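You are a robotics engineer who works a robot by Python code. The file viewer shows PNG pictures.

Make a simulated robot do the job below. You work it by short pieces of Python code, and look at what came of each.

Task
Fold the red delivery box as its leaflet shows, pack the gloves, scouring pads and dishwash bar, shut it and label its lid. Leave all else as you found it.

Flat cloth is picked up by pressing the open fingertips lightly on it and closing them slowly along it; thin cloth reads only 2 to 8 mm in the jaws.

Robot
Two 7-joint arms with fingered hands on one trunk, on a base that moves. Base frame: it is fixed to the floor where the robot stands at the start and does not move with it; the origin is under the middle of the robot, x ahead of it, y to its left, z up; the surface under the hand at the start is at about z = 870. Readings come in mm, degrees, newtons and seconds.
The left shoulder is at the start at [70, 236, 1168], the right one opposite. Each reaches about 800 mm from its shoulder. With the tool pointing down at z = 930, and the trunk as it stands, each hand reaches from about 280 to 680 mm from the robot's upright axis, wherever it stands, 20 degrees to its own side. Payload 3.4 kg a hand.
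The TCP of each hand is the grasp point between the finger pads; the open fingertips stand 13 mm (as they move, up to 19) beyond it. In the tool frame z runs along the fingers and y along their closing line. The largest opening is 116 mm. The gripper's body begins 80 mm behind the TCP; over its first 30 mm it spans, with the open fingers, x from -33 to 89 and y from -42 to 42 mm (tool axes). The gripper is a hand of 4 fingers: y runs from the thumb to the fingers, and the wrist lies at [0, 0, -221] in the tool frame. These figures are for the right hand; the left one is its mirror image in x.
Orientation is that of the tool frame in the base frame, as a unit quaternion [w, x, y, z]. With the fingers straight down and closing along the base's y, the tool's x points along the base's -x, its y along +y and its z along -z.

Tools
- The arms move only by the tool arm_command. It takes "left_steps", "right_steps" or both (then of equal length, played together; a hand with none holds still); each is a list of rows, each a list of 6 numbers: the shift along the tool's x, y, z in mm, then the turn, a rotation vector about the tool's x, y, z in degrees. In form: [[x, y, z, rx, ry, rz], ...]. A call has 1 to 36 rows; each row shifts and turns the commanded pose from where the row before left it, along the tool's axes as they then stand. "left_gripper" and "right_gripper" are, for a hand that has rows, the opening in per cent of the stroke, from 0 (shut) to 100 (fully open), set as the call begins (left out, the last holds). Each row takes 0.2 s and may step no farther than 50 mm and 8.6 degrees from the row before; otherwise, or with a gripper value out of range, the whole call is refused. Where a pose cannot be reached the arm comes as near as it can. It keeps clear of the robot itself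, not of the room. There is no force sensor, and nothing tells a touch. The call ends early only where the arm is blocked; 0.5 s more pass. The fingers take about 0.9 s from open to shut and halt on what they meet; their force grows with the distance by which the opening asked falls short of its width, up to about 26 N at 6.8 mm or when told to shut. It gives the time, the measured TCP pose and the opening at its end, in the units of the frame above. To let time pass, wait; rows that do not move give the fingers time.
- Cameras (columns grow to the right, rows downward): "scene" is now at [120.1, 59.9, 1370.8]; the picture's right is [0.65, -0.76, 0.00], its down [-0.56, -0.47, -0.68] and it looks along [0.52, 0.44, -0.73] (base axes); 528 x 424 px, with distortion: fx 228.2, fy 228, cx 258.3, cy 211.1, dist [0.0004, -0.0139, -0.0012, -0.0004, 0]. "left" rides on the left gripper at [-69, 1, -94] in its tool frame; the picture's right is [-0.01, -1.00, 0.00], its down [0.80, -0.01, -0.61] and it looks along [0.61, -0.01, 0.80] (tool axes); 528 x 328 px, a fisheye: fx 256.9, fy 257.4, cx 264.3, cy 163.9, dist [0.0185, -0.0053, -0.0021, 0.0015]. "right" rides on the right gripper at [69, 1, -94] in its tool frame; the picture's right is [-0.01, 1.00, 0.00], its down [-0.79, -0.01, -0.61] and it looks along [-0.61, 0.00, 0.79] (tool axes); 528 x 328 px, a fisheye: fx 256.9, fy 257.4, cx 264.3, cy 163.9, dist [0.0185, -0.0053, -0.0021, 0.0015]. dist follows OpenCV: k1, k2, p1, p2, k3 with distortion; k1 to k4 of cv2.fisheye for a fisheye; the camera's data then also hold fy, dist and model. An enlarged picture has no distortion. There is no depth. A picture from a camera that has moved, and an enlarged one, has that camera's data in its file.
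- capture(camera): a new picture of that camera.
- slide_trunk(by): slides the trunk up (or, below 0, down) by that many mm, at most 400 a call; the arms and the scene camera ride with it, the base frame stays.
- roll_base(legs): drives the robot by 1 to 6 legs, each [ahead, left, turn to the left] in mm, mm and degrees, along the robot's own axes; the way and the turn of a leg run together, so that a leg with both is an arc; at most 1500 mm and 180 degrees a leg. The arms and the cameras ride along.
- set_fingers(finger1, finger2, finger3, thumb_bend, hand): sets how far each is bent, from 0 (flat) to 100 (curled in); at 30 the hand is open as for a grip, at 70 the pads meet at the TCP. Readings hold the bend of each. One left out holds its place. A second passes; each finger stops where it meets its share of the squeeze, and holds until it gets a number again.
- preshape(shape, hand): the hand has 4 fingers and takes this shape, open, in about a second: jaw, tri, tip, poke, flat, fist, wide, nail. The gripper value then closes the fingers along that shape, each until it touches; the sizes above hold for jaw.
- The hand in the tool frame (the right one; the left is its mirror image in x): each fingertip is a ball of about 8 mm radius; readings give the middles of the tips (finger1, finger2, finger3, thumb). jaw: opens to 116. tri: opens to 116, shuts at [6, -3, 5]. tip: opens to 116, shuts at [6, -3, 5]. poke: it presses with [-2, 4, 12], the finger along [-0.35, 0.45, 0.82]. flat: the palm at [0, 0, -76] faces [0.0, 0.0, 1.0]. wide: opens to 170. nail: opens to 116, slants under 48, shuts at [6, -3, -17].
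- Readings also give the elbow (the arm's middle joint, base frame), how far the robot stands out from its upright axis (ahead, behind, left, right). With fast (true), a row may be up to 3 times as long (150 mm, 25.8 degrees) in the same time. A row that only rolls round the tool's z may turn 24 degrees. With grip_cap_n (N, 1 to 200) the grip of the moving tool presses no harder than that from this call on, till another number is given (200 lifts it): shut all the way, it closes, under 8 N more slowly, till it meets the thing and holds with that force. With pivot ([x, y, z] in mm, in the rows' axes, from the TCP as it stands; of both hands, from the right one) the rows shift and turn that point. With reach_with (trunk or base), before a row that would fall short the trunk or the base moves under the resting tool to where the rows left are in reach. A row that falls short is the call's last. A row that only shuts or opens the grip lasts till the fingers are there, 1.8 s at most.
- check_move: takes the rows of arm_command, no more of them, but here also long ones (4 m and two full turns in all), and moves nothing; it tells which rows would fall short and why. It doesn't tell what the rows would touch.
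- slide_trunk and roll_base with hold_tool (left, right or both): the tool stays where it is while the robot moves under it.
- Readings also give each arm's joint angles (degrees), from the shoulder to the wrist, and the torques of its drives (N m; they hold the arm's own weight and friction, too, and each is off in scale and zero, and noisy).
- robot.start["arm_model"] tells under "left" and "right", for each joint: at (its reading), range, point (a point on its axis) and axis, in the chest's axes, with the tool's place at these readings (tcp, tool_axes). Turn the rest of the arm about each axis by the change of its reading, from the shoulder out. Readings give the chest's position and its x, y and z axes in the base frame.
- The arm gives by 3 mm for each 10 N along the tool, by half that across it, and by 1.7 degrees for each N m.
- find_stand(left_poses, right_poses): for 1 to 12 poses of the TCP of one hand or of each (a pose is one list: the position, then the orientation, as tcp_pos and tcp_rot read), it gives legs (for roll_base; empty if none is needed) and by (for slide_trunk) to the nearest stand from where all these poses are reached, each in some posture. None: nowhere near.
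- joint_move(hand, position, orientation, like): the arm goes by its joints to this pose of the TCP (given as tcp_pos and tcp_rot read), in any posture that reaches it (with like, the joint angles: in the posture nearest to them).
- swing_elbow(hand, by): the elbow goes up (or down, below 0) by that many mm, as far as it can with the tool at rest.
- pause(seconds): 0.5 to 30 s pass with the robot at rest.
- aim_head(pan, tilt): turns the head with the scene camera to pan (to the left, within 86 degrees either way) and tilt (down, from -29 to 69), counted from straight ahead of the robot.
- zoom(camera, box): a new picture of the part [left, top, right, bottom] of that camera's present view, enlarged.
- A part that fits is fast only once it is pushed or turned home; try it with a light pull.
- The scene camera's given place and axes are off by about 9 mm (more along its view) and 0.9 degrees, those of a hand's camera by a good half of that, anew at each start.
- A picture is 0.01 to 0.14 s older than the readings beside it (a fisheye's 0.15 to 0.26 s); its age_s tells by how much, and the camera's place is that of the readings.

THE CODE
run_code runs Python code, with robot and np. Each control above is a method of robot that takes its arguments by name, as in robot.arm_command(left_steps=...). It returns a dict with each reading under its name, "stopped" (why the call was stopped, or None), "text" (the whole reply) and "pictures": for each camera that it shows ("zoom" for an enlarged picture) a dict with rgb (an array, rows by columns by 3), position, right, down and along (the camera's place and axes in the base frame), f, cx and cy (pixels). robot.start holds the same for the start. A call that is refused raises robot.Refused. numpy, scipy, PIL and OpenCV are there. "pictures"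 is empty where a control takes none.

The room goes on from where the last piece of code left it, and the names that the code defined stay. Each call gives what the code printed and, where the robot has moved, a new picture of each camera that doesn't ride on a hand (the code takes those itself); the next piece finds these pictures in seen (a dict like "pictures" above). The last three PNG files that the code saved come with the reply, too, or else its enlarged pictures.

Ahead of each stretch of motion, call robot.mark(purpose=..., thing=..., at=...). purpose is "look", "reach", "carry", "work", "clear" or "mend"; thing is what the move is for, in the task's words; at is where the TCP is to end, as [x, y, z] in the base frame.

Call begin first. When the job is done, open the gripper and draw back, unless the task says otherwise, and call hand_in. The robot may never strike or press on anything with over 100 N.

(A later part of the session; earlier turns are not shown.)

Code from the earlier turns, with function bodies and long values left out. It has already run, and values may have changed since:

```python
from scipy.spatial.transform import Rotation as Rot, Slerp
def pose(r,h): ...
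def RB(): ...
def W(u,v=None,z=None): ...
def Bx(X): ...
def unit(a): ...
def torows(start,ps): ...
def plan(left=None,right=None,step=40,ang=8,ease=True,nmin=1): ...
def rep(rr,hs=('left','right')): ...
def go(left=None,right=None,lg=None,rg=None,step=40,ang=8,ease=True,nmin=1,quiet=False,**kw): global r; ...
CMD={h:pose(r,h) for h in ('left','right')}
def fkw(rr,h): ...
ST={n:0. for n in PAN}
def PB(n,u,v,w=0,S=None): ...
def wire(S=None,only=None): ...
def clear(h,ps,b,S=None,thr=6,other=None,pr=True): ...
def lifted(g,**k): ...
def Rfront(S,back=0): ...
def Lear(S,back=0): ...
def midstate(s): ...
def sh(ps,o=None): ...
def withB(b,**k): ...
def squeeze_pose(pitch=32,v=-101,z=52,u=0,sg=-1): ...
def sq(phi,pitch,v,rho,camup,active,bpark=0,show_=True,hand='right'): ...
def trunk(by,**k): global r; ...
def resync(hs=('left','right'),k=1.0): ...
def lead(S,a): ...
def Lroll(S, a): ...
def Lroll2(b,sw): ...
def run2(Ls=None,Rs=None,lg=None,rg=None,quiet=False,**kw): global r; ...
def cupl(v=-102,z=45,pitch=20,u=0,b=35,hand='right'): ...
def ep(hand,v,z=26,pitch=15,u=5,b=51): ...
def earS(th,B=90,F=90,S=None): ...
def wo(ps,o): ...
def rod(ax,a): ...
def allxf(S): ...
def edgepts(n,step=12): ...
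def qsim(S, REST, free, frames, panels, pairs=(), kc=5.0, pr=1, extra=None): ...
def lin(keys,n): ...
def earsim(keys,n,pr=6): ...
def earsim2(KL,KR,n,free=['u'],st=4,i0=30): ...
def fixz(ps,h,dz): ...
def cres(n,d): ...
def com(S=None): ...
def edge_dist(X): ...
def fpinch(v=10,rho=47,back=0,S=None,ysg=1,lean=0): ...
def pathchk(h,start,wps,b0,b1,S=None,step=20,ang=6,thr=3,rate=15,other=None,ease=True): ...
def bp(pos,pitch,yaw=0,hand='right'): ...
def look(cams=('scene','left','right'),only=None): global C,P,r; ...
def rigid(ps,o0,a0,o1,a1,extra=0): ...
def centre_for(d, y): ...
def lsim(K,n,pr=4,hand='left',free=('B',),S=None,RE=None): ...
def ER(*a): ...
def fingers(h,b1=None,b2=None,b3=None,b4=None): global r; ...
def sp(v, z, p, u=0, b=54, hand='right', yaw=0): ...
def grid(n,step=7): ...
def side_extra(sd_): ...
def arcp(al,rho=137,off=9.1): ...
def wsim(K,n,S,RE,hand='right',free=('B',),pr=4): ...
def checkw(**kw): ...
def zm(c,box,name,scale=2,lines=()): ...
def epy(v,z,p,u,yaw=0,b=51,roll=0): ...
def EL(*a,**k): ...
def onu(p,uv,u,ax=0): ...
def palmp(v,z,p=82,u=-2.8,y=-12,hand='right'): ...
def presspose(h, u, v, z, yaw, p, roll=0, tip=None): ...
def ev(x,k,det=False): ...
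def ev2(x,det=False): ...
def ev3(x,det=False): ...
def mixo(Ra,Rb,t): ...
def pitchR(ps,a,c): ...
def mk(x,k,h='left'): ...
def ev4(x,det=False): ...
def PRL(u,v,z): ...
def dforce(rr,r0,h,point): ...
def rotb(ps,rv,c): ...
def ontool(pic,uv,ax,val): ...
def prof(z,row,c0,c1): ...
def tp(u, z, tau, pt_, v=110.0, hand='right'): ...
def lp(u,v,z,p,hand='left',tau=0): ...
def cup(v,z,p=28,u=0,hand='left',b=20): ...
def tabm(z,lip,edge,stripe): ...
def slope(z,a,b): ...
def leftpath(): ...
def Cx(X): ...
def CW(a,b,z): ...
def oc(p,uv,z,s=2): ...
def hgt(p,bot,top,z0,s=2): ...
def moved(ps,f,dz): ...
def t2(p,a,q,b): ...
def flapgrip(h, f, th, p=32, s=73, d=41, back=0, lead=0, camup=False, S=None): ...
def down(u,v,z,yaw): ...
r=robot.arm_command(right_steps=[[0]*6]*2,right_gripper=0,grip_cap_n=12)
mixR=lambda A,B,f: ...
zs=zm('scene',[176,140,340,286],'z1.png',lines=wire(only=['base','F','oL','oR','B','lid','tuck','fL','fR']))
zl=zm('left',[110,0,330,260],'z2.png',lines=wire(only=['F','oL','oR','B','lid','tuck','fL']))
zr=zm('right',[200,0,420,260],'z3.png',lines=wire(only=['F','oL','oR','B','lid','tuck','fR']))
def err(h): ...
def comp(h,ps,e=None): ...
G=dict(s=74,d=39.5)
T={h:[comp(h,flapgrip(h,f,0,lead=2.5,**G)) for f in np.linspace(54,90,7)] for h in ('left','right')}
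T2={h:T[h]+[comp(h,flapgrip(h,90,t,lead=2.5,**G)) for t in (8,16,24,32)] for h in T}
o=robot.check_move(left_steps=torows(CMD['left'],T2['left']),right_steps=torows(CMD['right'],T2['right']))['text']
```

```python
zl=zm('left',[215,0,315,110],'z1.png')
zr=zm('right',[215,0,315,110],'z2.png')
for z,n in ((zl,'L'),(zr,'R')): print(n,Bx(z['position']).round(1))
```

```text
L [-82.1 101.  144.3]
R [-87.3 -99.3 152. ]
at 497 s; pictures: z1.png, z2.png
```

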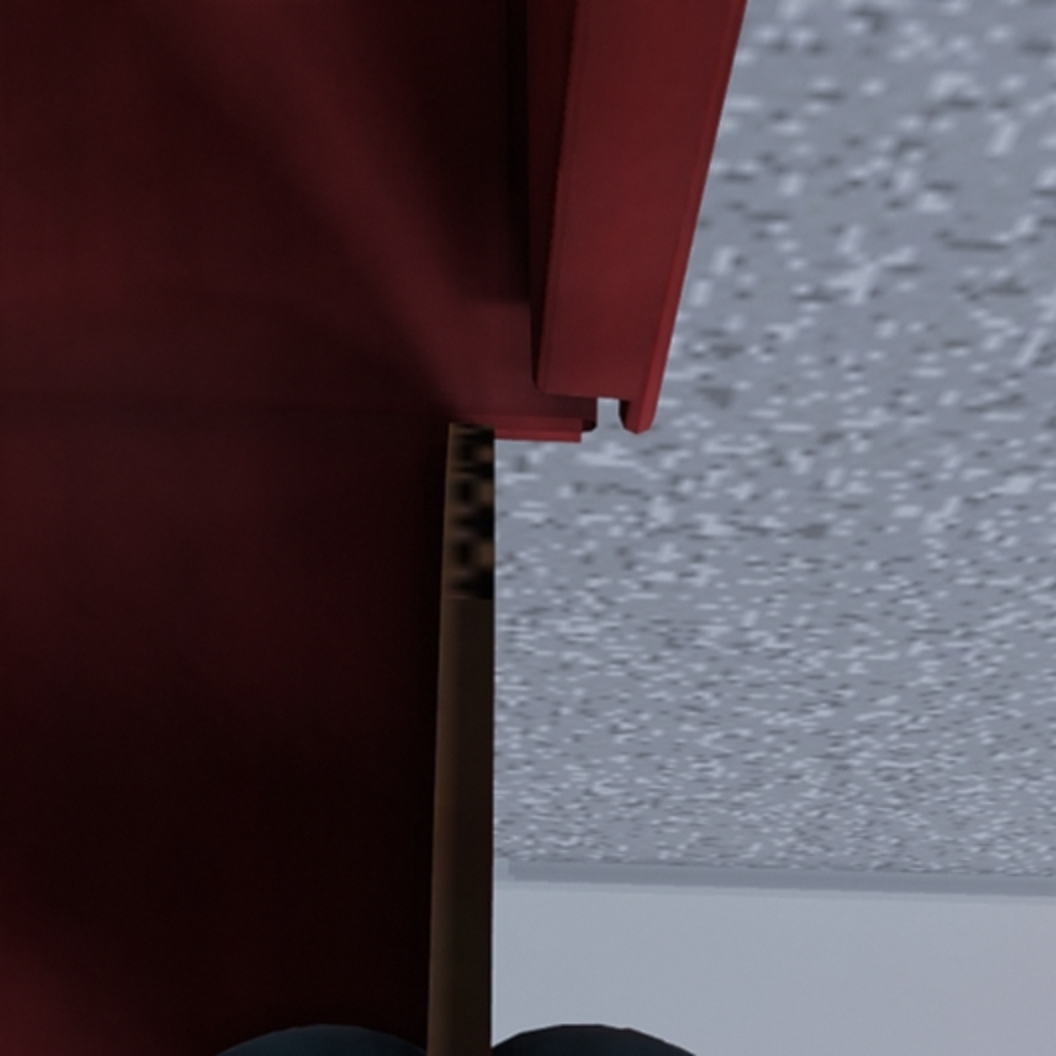

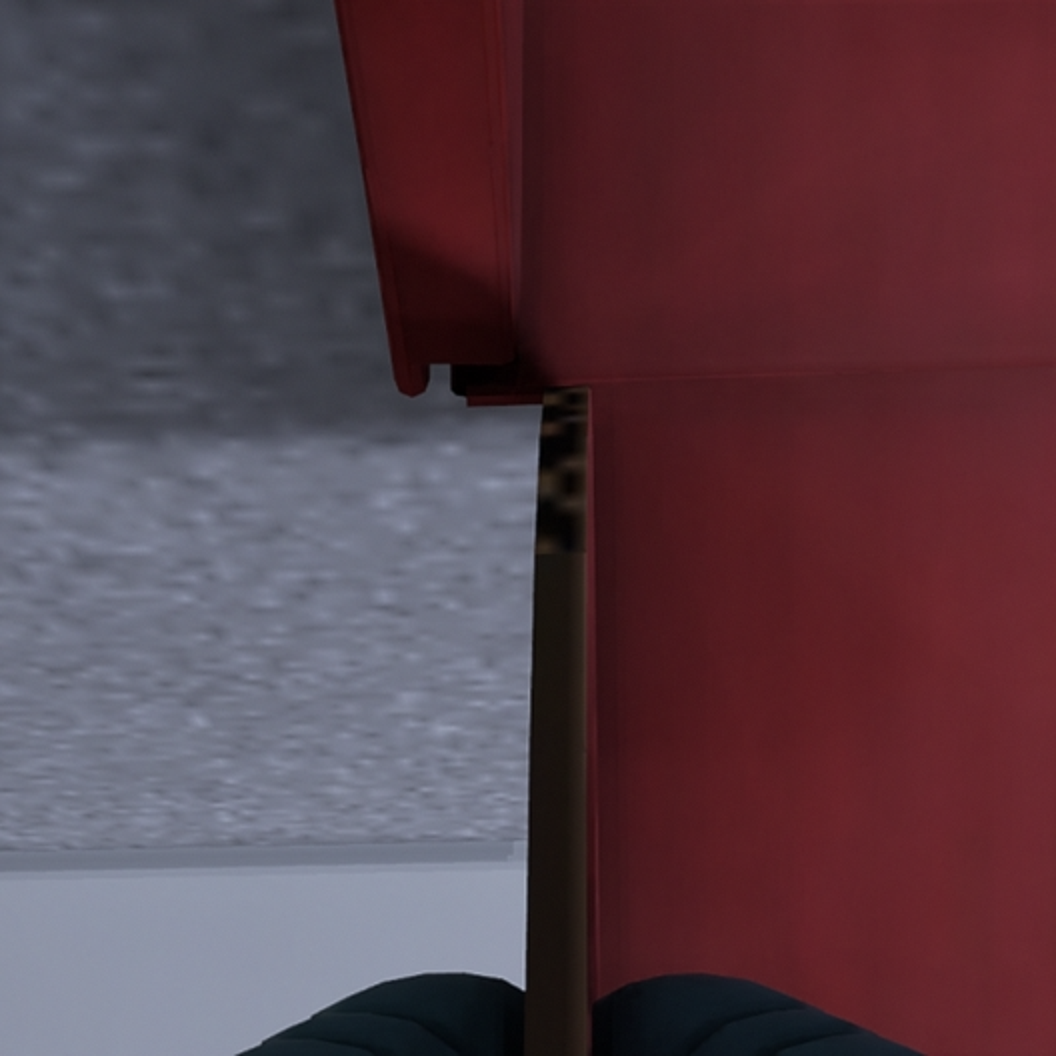

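```python
for h in ('left','right'):
    clear(h,flapgrip(h,90,34,lead=2.5,**G),[71]*4,S=dict(ST,lid=34),thr=14)
    for t in (80,90,95): print(t,{k:v for k,v in clear(h,flapgrip(h,90,34,lead=2.5,**G),[71]*4,S=dict(ST,lid=34,tuck=t),thr=8,pr=False).items() if k[1]=='tuck'})
robot.mark(purpose='work',thing='lid of the red box',at=flapgrip('right',90,34,**G)[0].tolist())
T={h:[comp(h,flapgrip(h,90.5,t,lead=2.5,**G)) for t in np.linspace(4,34,8)] for h in ('left','right')}
go(left=T['left'],right=T['right'],ang=5)
ST.update(lid=34)
look(only=['F','oL','oR','B','lid','tuck','fL','fR'])
for h in ('left','right'): print(h,Bx(flapgrip(h,90.5,34,lead=2.5,**G)[0]).round(1),Bx(r[h+'_elbow']).round(0))
```

```text
left {'prox1/F': 13.7, 'fin4/oL': 12.9, 'fin4/sL': 12.9, 'fin4/iL': 13.8, 'tip1/fL': -1.8, 'fin1/fL': 1.7, 'tip2/fL': -2.7, 'fin2/fL': 0.9, 'tip3/fL': -2.0, 'fin3/fL': 1.2, 'tip4/fL': -2.8, 'fin4/fL': 0.3}
80 {('prox2', 'tuck'): 7.1}
90 {('fin2', 'tuck'): -2.0, ('prox2', 'tuck'): -3.0}
95 {('fin2', 'tuck'): -7.7, ('prox2', 'tuck'): -5.2}
right {'prox1/F': 13.7, 'fin4/oR': 12.9, 'fin4/sR': 12.9, 'fin4/iR': 13.8, 'tip1/fR': -1.8, 'fin1/fR': 1.7, 'tip2/fR': -2.7, 'fin2/fR': 0.9, 'tip3/fR': -2.0, 'fin3/fR': 1.2, 'tip4/fR': -2.8, 'fin4/fR': 0.3}
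80 {('prox2', 'tuck'): 7.1}
90 {('fin2', 'tuck'): -2.0, ('prox2', 'tuck'): -3.0}
95 {('fin2', 'tuck'): -7.7, ('prox2', 'tuck'): -5.2}
t 499.2 rows 9
left tcp [-10.5 101.2 116.4] err [-6.7  2.2 -0.7] [ 0.3 -0.4  0.9] w 0.2 bend [71.0, 70.0, 71.0, 70.0] 
   tips [[-8.1, 93.8, 98.1], [-5.2, 95.1, 135.7], [-5.8, 106.2, 135.4], [-7.3, 105.4, 97.3]] 
   q [34.0, 49.3, -87.0, 133.9, -53.0, -89.0, 4.9] tau [4.4, 1.86, 2.97, 4.57, -0.46, -0.03, 0.13]
right tcp [ -10.2 -101.3  117. ] err [ 1.5  0.9 -2.1] [-1.2  0.6  0.2] w 0.0 bend [71.0, 71.0, 71.0, 70.0] 
   tips [[-7.1, -94.5, 98.3], [-5.8, -94.8, 136.8], [-5.8, -107.0, 135.9], [-6.4, -106.5, 98.1]] 
   q [46.6, 32.5, -98.0, 125.6, -47.1, -98.3, 4.2] tau [6.11, 0.51, 4.78, 2.93, -0.49, 0.08, 0.28]
left [-10.6 101.4 116. ] [-270.  391.  161.]
right [ -10.6 -101.4  116. ] [-222. -396.  154.]
at 499 s; pictures: scene, scene.png, left.png, right.png
```

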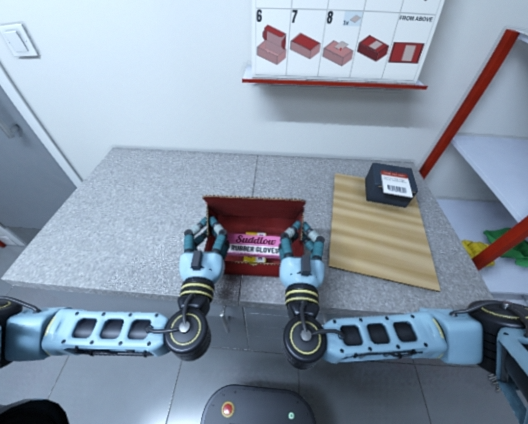

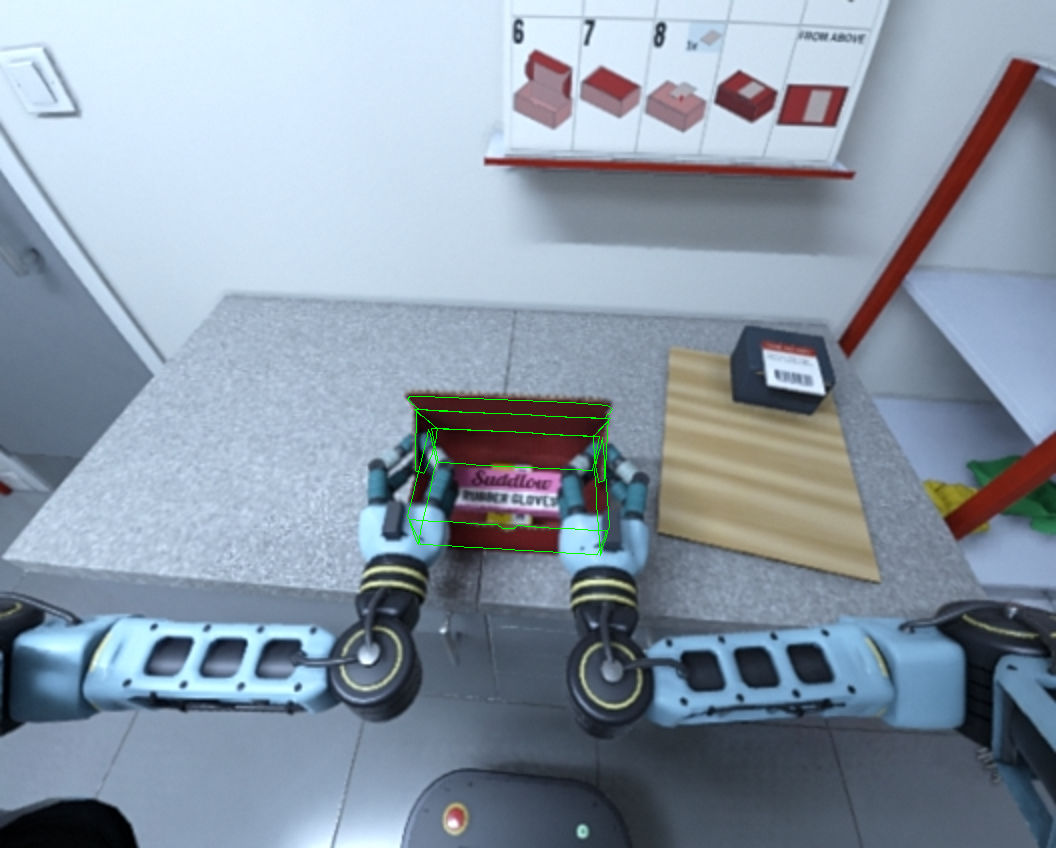

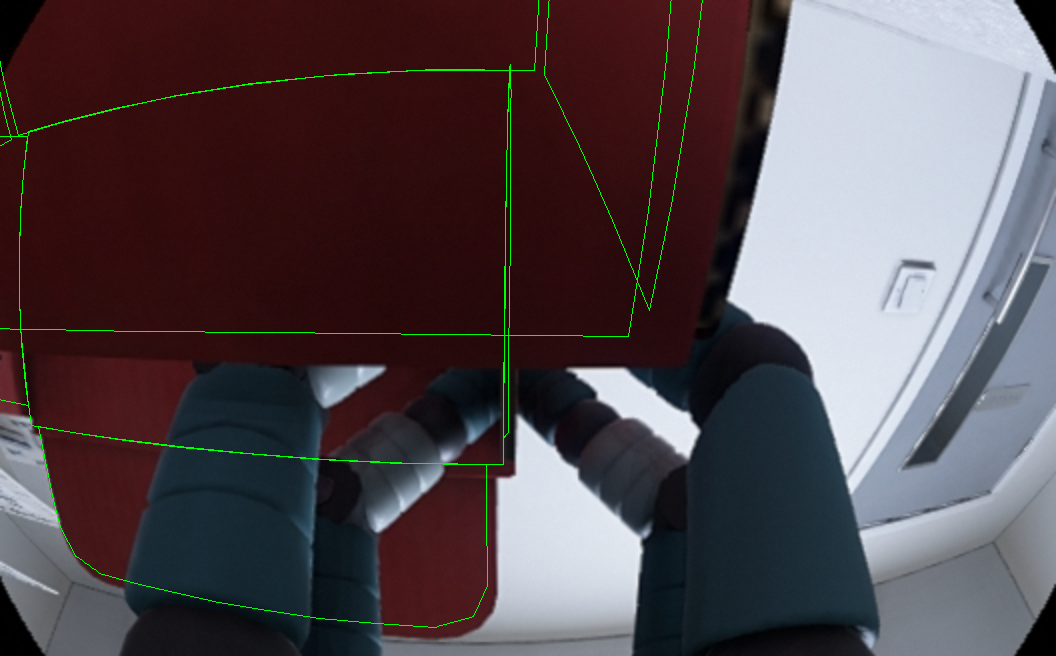

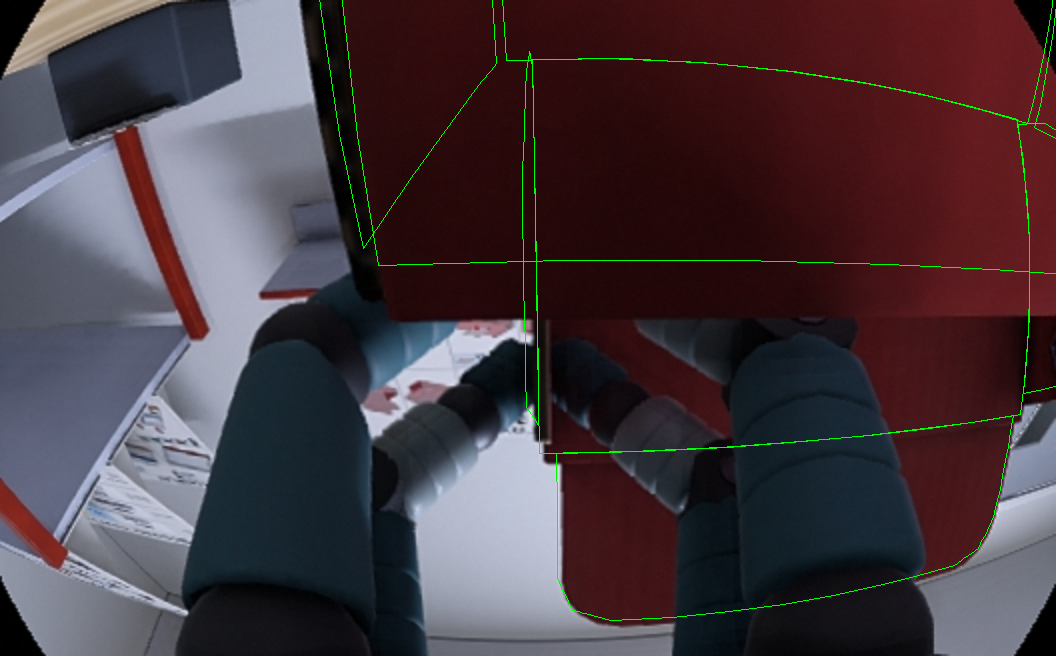

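```python
zs=zm('scene',[190,185,320,290],'z3.png')
z1=zm('scene',[195,195,240,245],'z1.png')
z2=zm('scene',[275,200,320,250],'z2.png')
```

```text
at 499 s; pictures: z3.png, z1.png, z2.png
```

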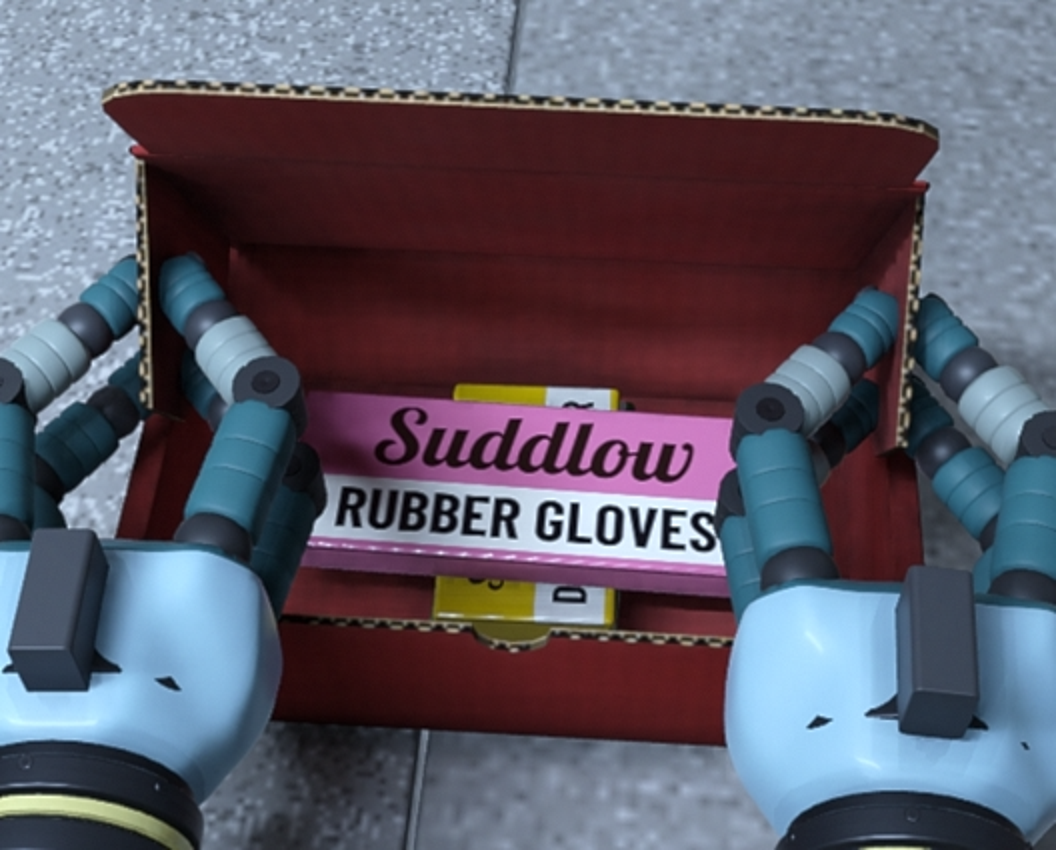

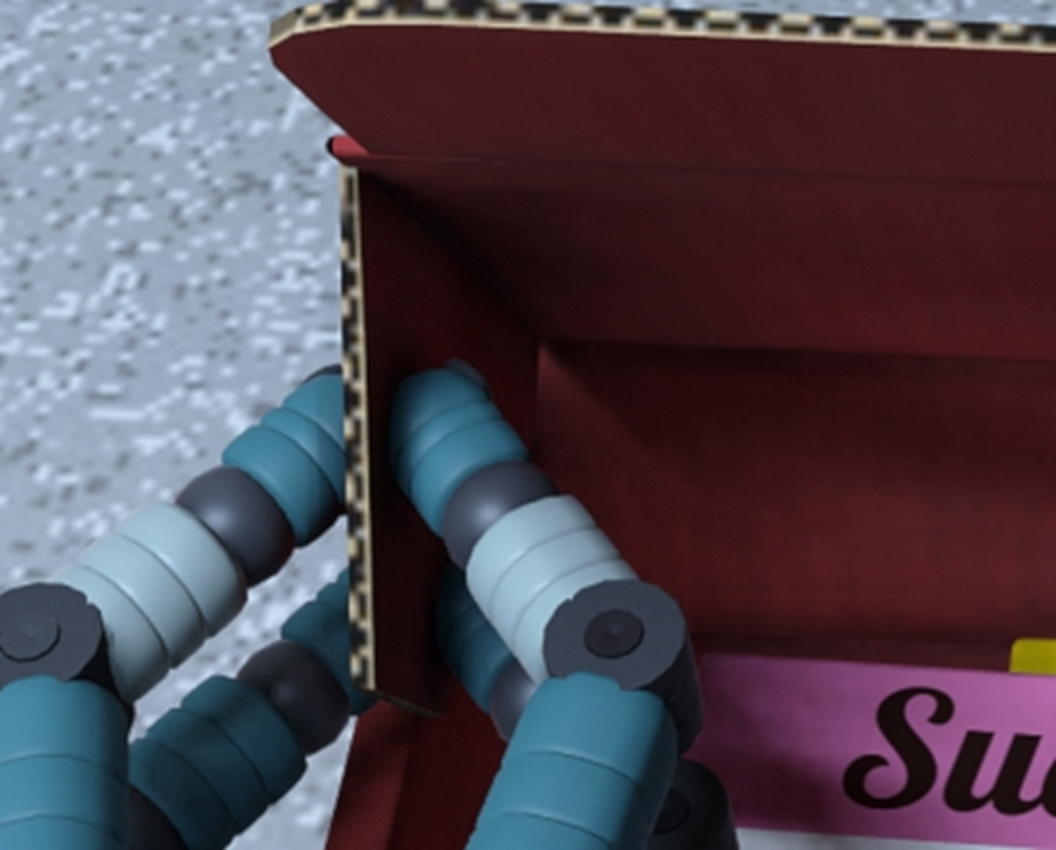

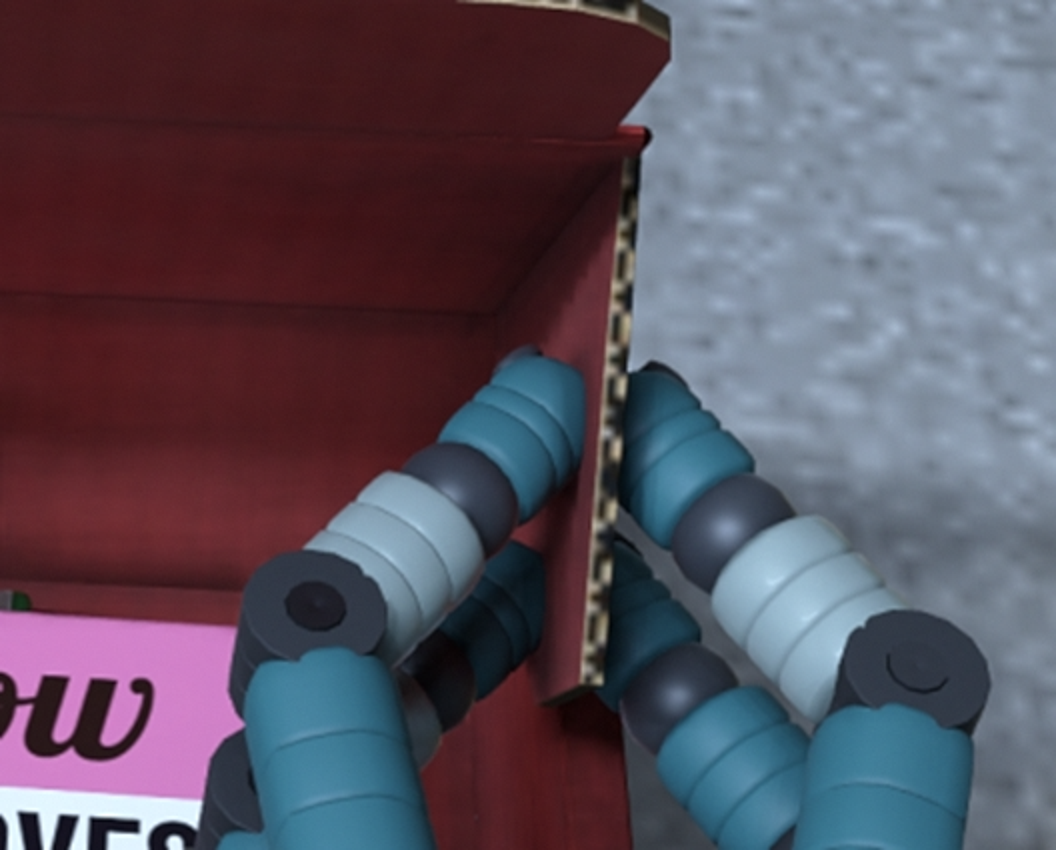

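```python
def rotB(ax,deg): return Rot.from_rotvec(RB()@np.array(ax,float)*np.radians(deg)).as_matrix()
def tuckpush(t,rad,off=0,v=30,half=38,tilt=0,S=None,side=0):
    S=dict(ST if S is None else S,tuck=t); P=PB('tuck',259+rad,v,-(9.2+off),S=S)
    R=rotB([1,0,0],side)@rotB([0,-1,0],tilt)@down(0,0,0,90)[1]
    return (W(P)-R@np.array([0,half,5]),R)
print(PB('tuck',259,0),PB('tuck',324,0),PB('tuck',317,0,-19))
Rh=CMD['right'][1]; H=tuckpush(0,58,14); print(Bx(H[0]))
p0=Bx(CMD['right'][0])
Rw=[(W(p0+[-22,-1,0]),Rh),(W(p0+[-48,-6,8]),Rh),(W(-80,-125,185),mixR(Rh,H[1],.35)),(W(-62,-105,252),mixR(Rh,H[1],.7)),(W(0,-30,278),mixR(Rh,H[1],.95)),(H[0]+[0,0,14],H[1])]
othL=('left',pose(r,'left'),[71]*4)
pathchk('right',CMD['right'],Rw,[66]*4,[49]*4,rate=6,thr=6,other=othL)
SW=[tuckpush(t,58-7*t/83) for t in (0,15,30,45,60,72,83)]
print(robot.check_move(right_steps=torows(CMD['right'],Rw+SW))['text'])
for t,q in zip((0,15,30,45,60,72,83),SW): print(t,Bx(q[0]).round(0),end=' '); clear('right',q,[49]*4,S=dict(ST,tuck=t),other=othL,thr=10)
```

```text
[  2.289323     0.         179.18176478] [-31.38009321   0.         234.78185842] [-11.50182101   0.         238.63598538]
[ 30.09080042  30.         245.81154765]
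right 31 rows {}
right hand would fall short: row 3, 4, 5, 6, 7, 8, 9, 10, 11, 12, 13 (row 3: joint 4 at its end (1 is at the shoulder); short by 46.0 mm and 31.0 degrees; another posture of the arm reaches the last pose; with reach_with the robot looks for a place from which the rows are in reach)
right fingertips at the last pose, as now bent (base frame): [[410.0, 157.0, 1035.0], [403.0, 194.0, 1033.0], [415.0, 196.0, 1033.0], [421.0, 159.0, 1034.0]]
0 [ 18.  30. 239.] right {'tip1/tuck': -0.3, 'fin1/tuck': 0.7, 'tip2/tuck': -0.3, 'fin2/tuck': 0.7}
15 [  6.  30. 230.] right {'tip1/tuck': -0.2, 'fin1/tuck': 2.6, 'tip2/tuck': -0.2, 'fin2/tuck': 2.6}
30 [ -4.  30. 219.] right {'tip1/tuck': -0.1, 'fin1/tuck': 4.2, 'tip2/tuck': -0.1, 'fin2/tuck': 4.2}
45 [-10.  30. 206.] right {'tip1/tuck': -0.0, 'fin1/tuck': 5.5, 'tip2/tuck': -0.0, 'fin2/tuck': 5.5}
60 [-13.  30. 192.] right {'tip1/tuck': 0.1, 'fin1/tuck': 6.4, 'tip2/tuck': 0.1, 'fin2/tuck': 6.4}
72 [-12.  30. 181.] right {'tip3/lid': 9.8, 'tip4/lid': 9.8, 'tip1/tuck': 0.2, 'fin1/tuck': 6.8, 'tip2/tuck': 0.2, 'fin2/tuck': 6.8}
83 [-10.  30. 172.] right {'tip3/lid': 6.8, 'tip4/lid': 6.8, 'tip1/tuck': 0.3, 'fin1/tuck': 6.8, 'tip2/tuck': 0.3, 'fin2/tuck': 6.8}
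at 499 s; pictures: scene
```

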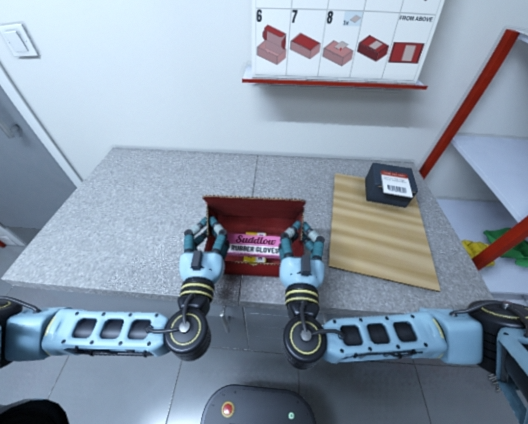

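```python
Rw=[(W(p0+[-22,-1,0]),Rh),(W(-52,-118,120),Rh),(W(-48,-180,130),mixR(Rh,H[1],.1)),(W(8,-188,168),mixR(Rh,H[1],.4)),(W(50,-155,225),mixR(Rh,H[1],.75)),(W(52,-60,252),mixR(Rh,H[1],.95)),H]
pathchk('right',CMD['right'],Rw,[64]*4,[49]*4,rate=2,thr=8,other=othL)
print(robot.check_move(right_steps=torows(CMD['right'],Rw+SW))['text'])
```

```text
right 35 rows {'tip2/fR': (7.4, 0.5)}
right hand would fall short: row 3, 4, 5, 6, 7, 8, 9, 10, 11, 12, 13, 14 (row 3: joint 4 at its end (1 is at the shoulder); short by 14.0 mm and 3.0 degrees; another posture of the arm reaches the last pose; with reach_with the robot looks for a place from which the rows are in reach)
right fingertips at the last pose, as now bent (base frame): [[410.0, 157.0, 1035.0], [403.0, 194.0, 1033.0], [415.0, 196.0, 1033.0], [422.0, 159.0, 1034.0]]
at 499 s; pictures: scene
```

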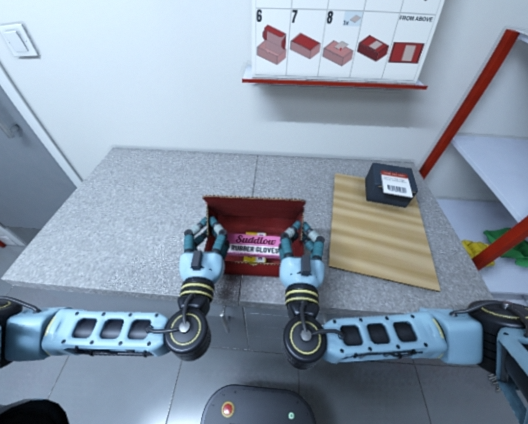

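```python
Rw=[(W(p0+[-22,0,0]),Rh),(W(-50,-92,124),mixR(Rh,H[1],.03)),(W(-58,-55,160),mixR(Rh,H[1],.25)),(W(-78,-35,215),mixR(Rh,H[1],.55)),(W(-62,-20,262),mixR(Rh,H[1],.78)),(W(0,10,274),mixR(Rh,H[1],.96)),H]
pathchk('right',CMD['right'],Rw,[64]*4,[49]*4,rate=2,thr=10,other=othL)
print(robot.check_move(right_steps=torows(CMD['right'],Rw+SW))['text'])
print([Bx(q[0]-221*q[1][:,2]).round(0).tolist() for q in Rw])
```

```text
right 29 rows {'tip1/fR': (9.4, 0.5), 'tip2/fR': (7.4, 0.5), 'tip4/fR': (7.2, 7.0), 'tip3/tuck': (-1.0, 16.0), 'fin3/tuck': (1.7, 14.5), 'tip4/tuck': (0.8, 18.5), 'fin4/tuck': (4.1, 18.0)}
right hand would fall short: row 4, 5 (row 4: joint 4 at its end (1 is at the shoulder); short by 62.0 mm and 37.0 degrees; another posture of the arm reaches the last pose; with reach_with the robot looks for a place from which the rows are in reach)
right fingertips at the last pose, as now bent (base frame): [[410.0, 156.0, 1035.0], [403.0, 194.0, 1033.0], [415.0, 196.0, 1033.0], [421.0, 159.0, 1034.0]]
[[-254.0, -91.0, 120.0], [-271.0, -89.0, 132.0], [-261.0, -102.0, 233.0], [-214.0, -106.0, 374.0], [-127.0, -69.0, 467.0], [-11.0, -1.0, 494.0], [30.0, 30.0, 467.0]]
at 499 s; pictures: scene
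```

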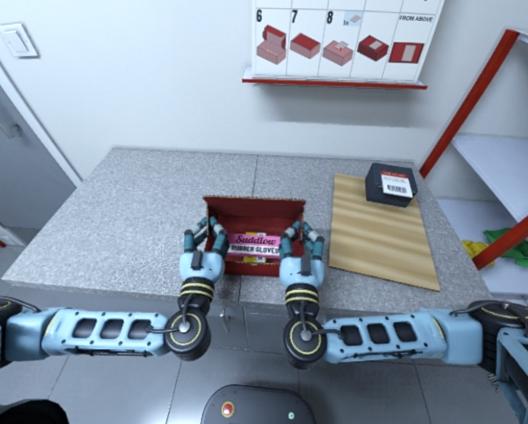

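```python
A_,P_,p_,R_=fkw(r,'right'); print(Bx(np.array(P_)).round(0))
SH=np.array(P_[1]); EL=np.array(P_[3]); WR=p_-221*R_[:,2]
print(np.linalg.norm(EL-SH),np.linalg.norm(WR-EL),np.linalg.norm(WR-SH))
def tp2(u,v,z,tilt,yaw): return (W(u,v,z),rotB([0,-1,0],tilt)@down(0,0,0,yaw)[1])
Rw=[(W(p0+[-22,0,0]),Rh),tp2(-48,-88,122,87,0),tp2(-52,-45,150,70,8),tp2(-66,-15,200,46,28),tp2(-72,0,255,22,55),tp2(-25,15,280,6,80),tp2(22,28,268,0,90),H]
print([round(np.linalg.norm(q[0]-221*q[1][:,2]-SH)) for q in Rw])
pathchk('right',CMD['right'],Rw,[64]*4,[58]*4,rate=2,thr=10,other=othL)
print(robot.check_move(right_steps=torows(CMD['right'],Rw+SW))['text'])
```

```text
[[-394. -203.  326.]
 [-396. -270.  326.]
 [-346. -315.  279.]
 [-222. -396.  154.]
 [-213. -299.  129.]
 [-234.  -94.  120.]
 [-179.  -96.  120.]]
274.9787951186182 304.8345532299584 316.03094090866153
[308, 294, 282, 308, 386, 482, 538, 540]
right 31 rows {'tip1/fR': (9.4, 0.5), 'tip2/fR': (7.4, 0.5), 'tip4/fR': (5.5, 6.0), 'fin4/fR': (9.9, 6.0), 'tip3/tuck': (0.1, 16.0), 'fin3/tuck': (2.6, 15.0)}
right hand would fall short: row 4, 5, 6, 7, 8, 9, 10, 11, 12, 13, 14, 15 (row 4: the arm would meet the robot's body; short by 19.0 mm and 10.0 degrees; another posture of the arm reaches the last pose; with reach_with the robot looks for a place from which the rows are in reach)
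right fingertips at the last pose, as now bent (base frame): [[410.0, 157.0, 1035.0], [403.0, 194.0, 1033.0], [415.0, 196.0, 1033.0], [421.0, 159.0, 1034.0]]
at 499 s; pictures: scene
```

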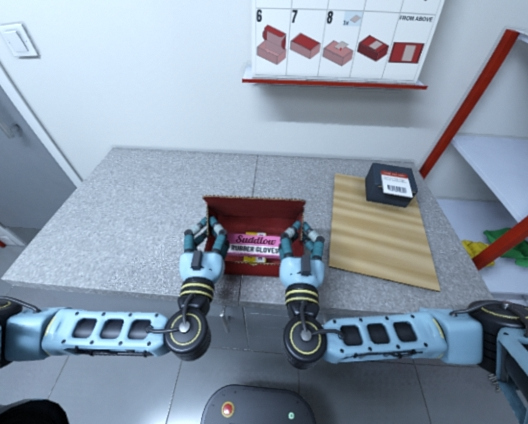

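```python
def byw(tcp,wr,camdir):
    z=unit(np.array(tcp,float)-np.array(wr,float)); x=np.array(camdir,float); x=unit(x-z*(x@z)); return (W(tcp),RB()@np.stack([x,np.cross(z,x),z],1))
Rw=[(W(p0+[-22,0,0]),Rh),byw((-50,-106,121),(-270,-95,125),(0,0,-1)),byw((-58,-172,128),(-262,-102,150),(0,-.1,-1)),byw((-5,-192,160),(-190,-128,258),(-.3,-.45,-1)),byw((48,-168,215),(-72,-128,395),(-.5,-1,-.4)),byw((58,-80,250),(22,-65,468),(-.2,-1,0)),H]
print([round(np.linalg.norm(q[0]-221*q[1][:,2]-SH)) for q in Rw])
pathchk('right',CMD['right'],Rw,[64]*4,[52]*4,rate=2,thr=10,other=othL)
print(robot.check_move(right_steps=torows(CMD['right'],Rw+SW))['text'])
P_=plan(right=Rw,step=36)['right']; print(len(P_),robot.check_move(right_steps=torows(CMD['right'],P_))['text'])
```

```text
[308, 295, 277, 258, 360, 486, 540]
right 37 rows {'tip1/fR': (7.8, 6.5), 'tip2/fR': (7.4, 0.5), 'tip4/fR': (8.4, 0.5)}
every row is in reach
right fingertips at the last pose, as now bent (base frame): [[410.0, 157.0, 1035.0], [403.0, 194.0, 1033.0], [415.0, 196.0, 1033.0], [421.0, 159.0, 1034.0]]
26 every row is in reach
right fingertips at the last pose, as now bent (base frame): [[450.0, 164.0, 1109.0], [443.0, 201.0, 1107.0], [455.0, 203.0, 1107.0], [462.0, 167.0, 1108.0]]
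at 499 s; pictures: scene
```

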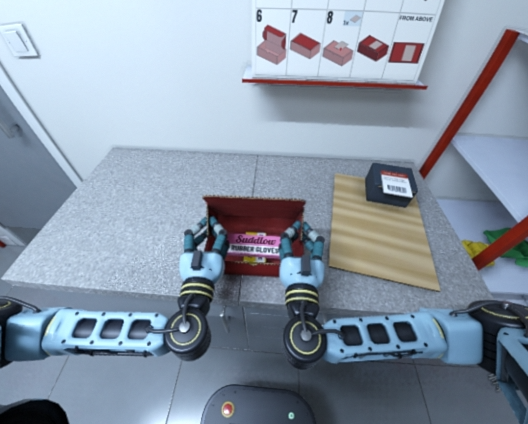

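```python
robot.mark(purpose='reach',thing='front tuck of the lid',at=H[0].tolist())
r=robot.arm_command(right_steps=[[0]*6],right_gripper=11)
P_=plan(right=Rw,step=36)['right']
run2(Rs=P_[:9],quiet=True)
run2(Rs=P_[9:],rg=35)
look(only=['base','F','oL','oR','B','lid','tuck','fL','fR']); rep(r,['left'])
```

```text
t 508.0 rows 17
right tcp [ 33.3  33.6 240.4] err [ 3.2  3.6 -5.4] [-1.2  0.5  0.3] w 59.5 bend [50.0, 50.0, 50.0, 49.0] 
   tips [[-3.1, 14.8, 236.1], [-5.1, 52.7, 235.3], [71.3, 52.8, 236.4], [71.6, 15.4, 235.4]] 
   q [102.0, -8.1, -79.2, 52.7, 94.0, -105.5, -118.9] tau [12.9, 2.73, 6.27, -0.28, -0.11, 0.07, 0.14]
left tcp [-10.4 101.5 116.5] err [-6.6  2.5 -0.6] [ 0.3 -0.4  0.7] w 0.2 bend [71.0, 70.0, 71.0, 70.0] 
   tips [[-8.0, 94.1, 98.2], [-5.0, 95.4, 135.8], [-5.6, 106.5, 135.5], [-7.2, 105.7, 97.4]] 
   q [34.1, 49.4, -87.0, 134.2, -52.9, -89.1, 4.7] tau [4.38, 3.81, 2.64, 4.63, -0.17, -0.13, 0.22]
at 508 s; pictures: scene, scene.png, left.png, right.png
```

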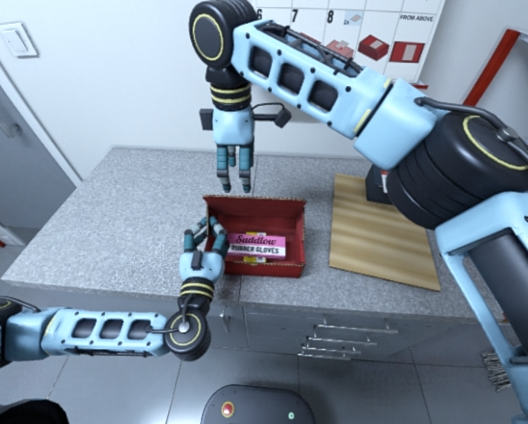

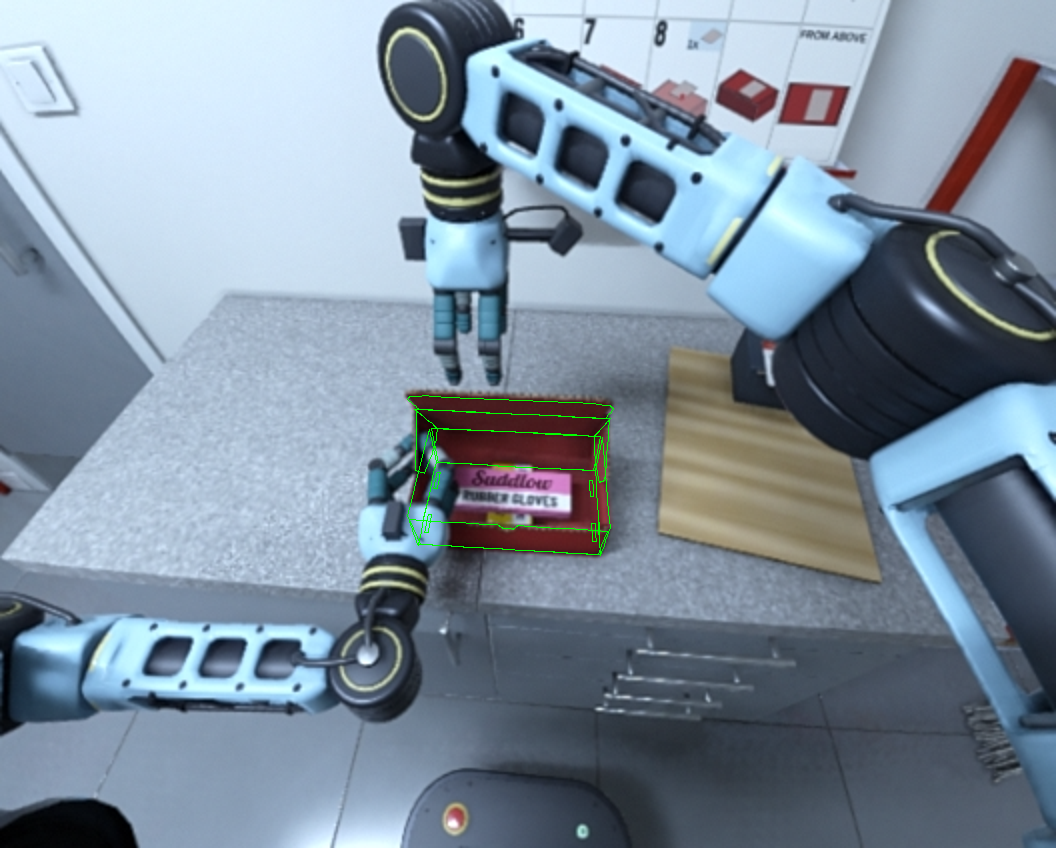

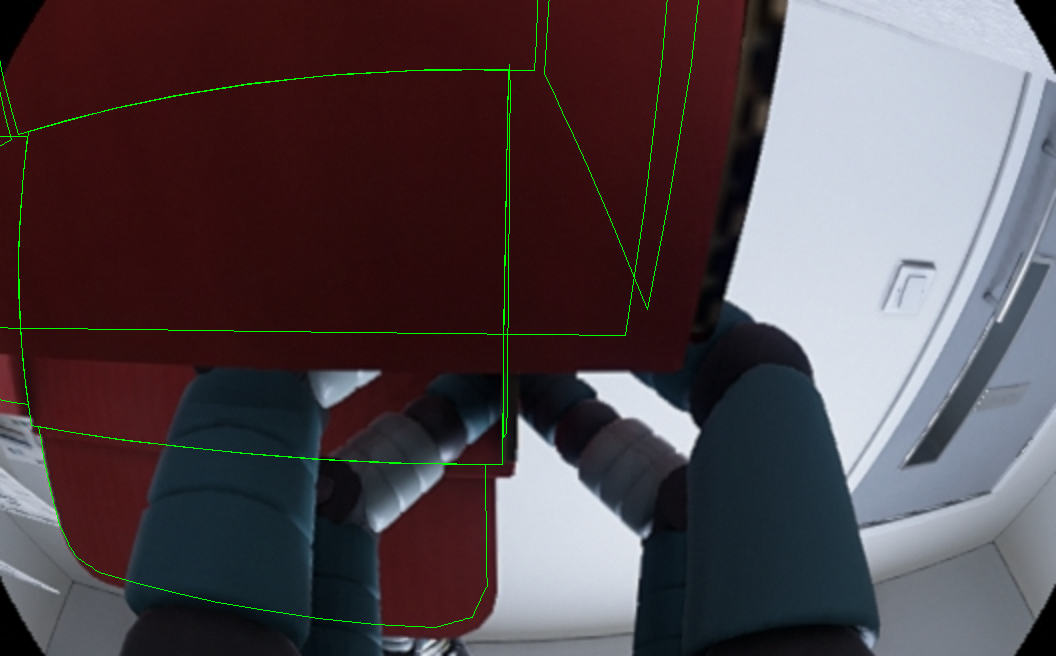

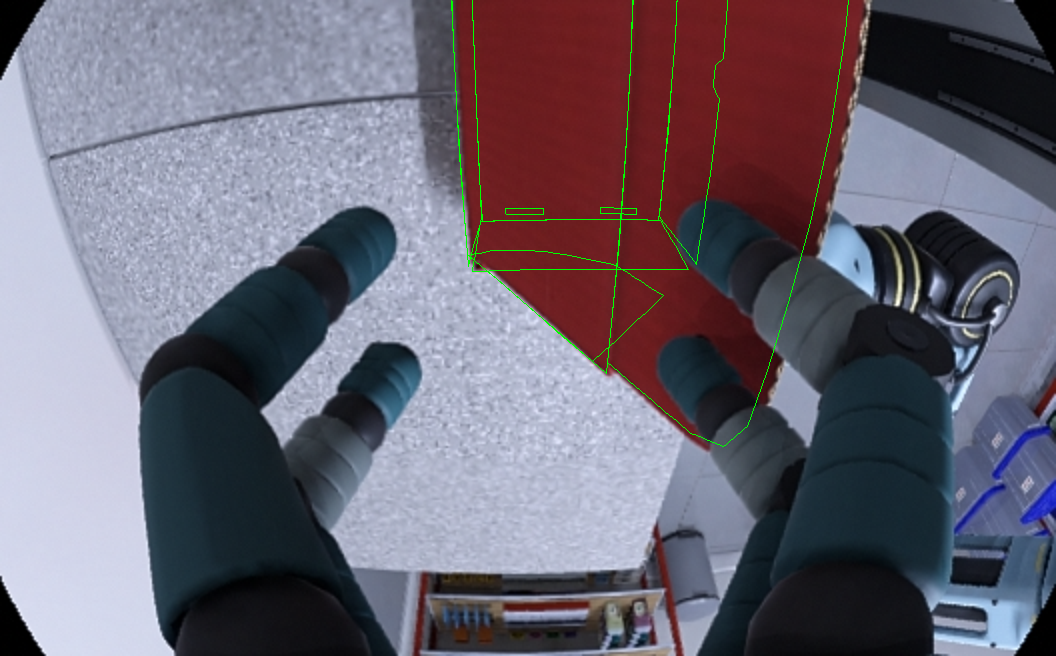

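```python
robot.mark(purpose='work',thing='front tuck of the lid',at=SW[-1][0].tolist())
e=err('right')
def tk(t,**k):
    q=tuckpush(t,58-6*t/83,**k); return (q[0]+RB()@np.array([-1,0,1.7]),q[1])
go(right=[comp('right',tk(t),e) for t in (0,10,20,30,40)],step=7)
ST.update(tuck=40)
look(only=['base','F','oL','oR','B','lid','tuck','fL','fR']); print(Bx(tk(40)[0]))
```

```text
t 510.4 rows 10
right tcp [-10.1  28.9 213.7] err [ 3.   2.5 -4.1] [-1.2  0.7 -0.1] w 59.9 bend [49.0, 49.0, 50.0, 49.0] 
   tips [[-48.4, 10.4, 208.9], [-48.3, 48.4, 208.8], [28.1, 47.7, 210.3], [27.9, 10.3, 208.6]] 
   q [98.3, 0.5, -79.6, 73.8, 95.3, -102.3, -106.1] tau [11.43, 1.4, 6.23, 0.54, 0.58, -0.18, 0.11]
[ -9.91307688  30.         212.35256595]
at 510 s; pictures: scene, scene.png, left.png, right.png
```

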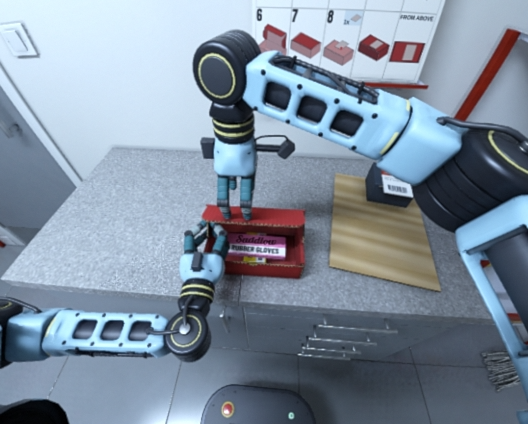

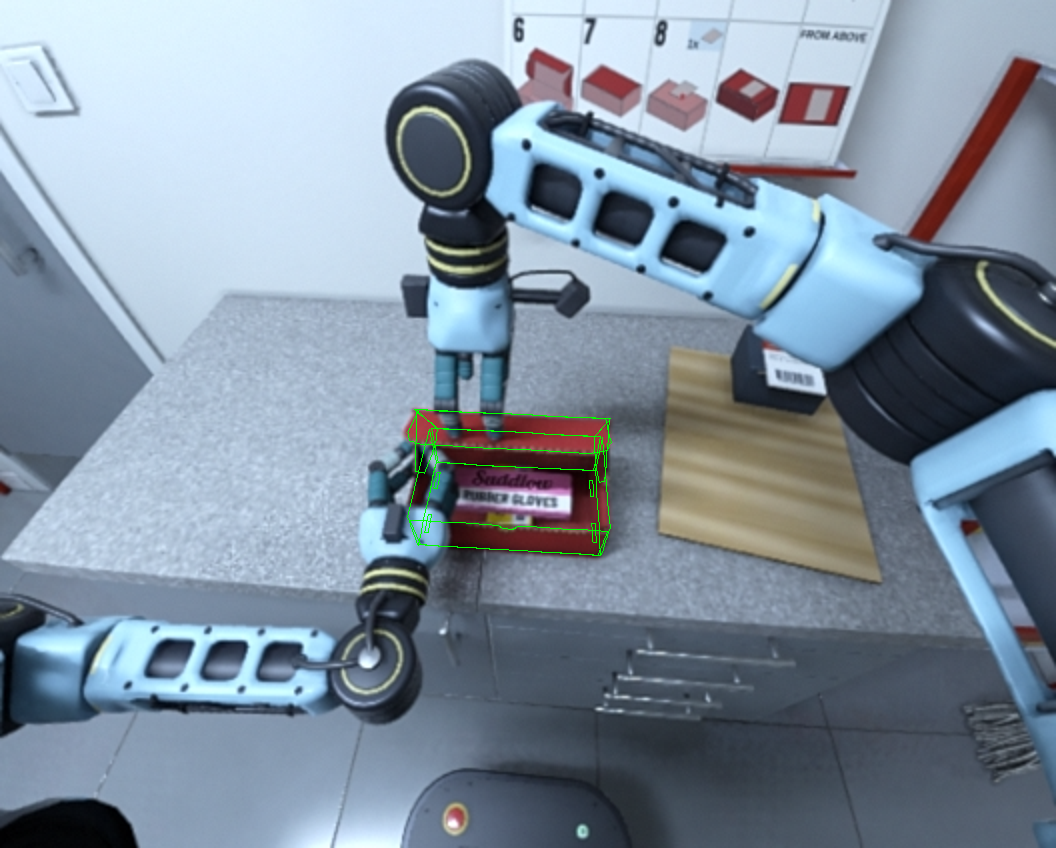

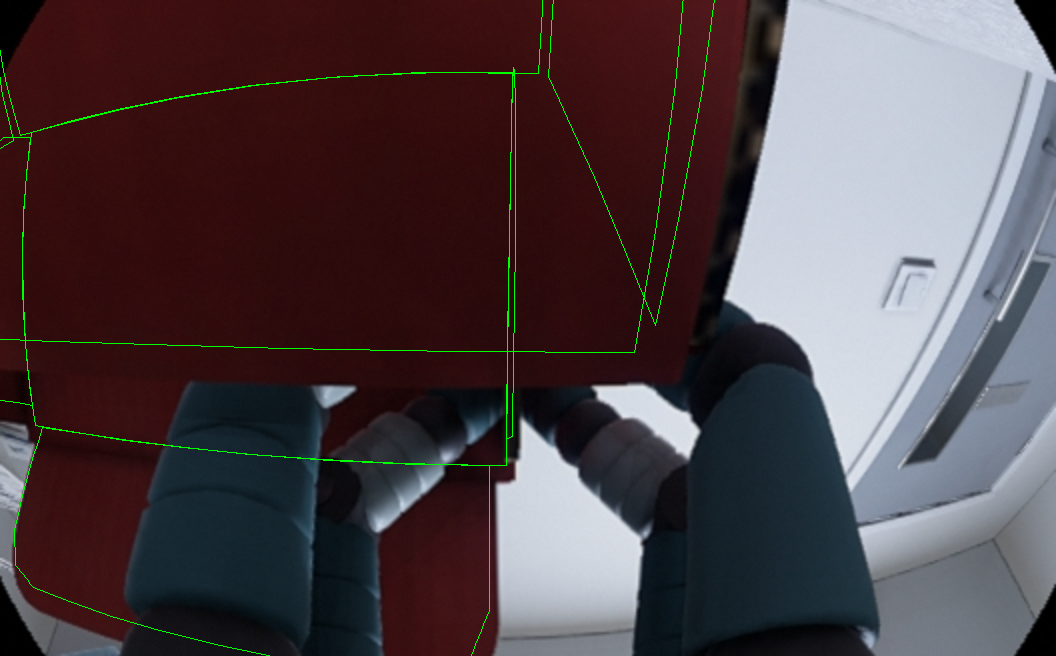

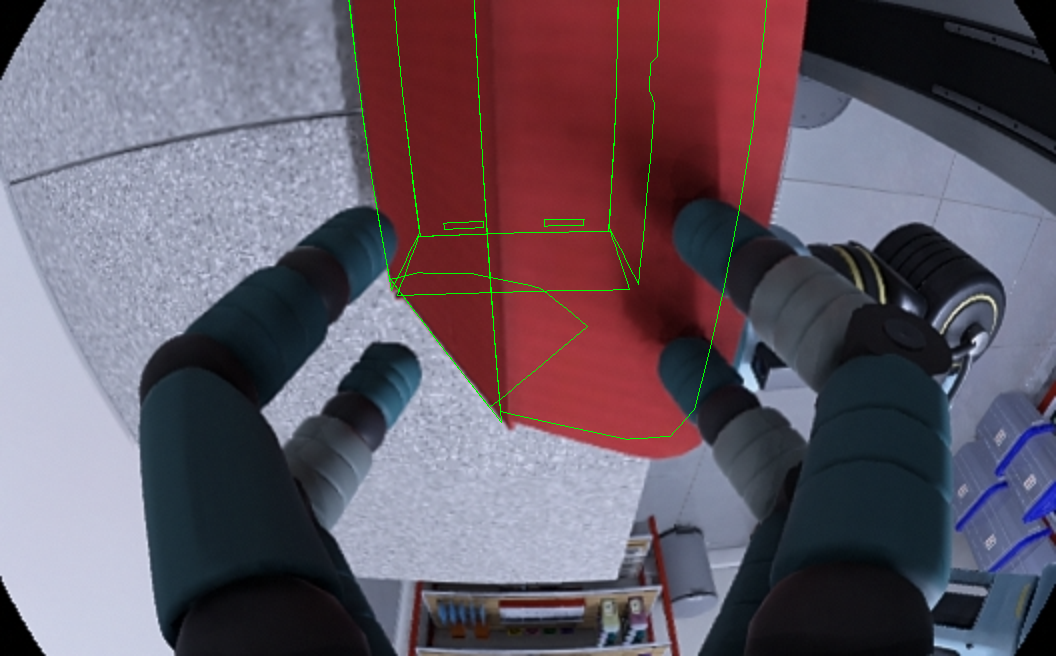

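```python
zs=zm('scene',[190,185,320,290],'z1.png',lines=wire(only=['base','F','lid','tuck','oR']))
```

```text
at 510 s; pictures: z1.png
```

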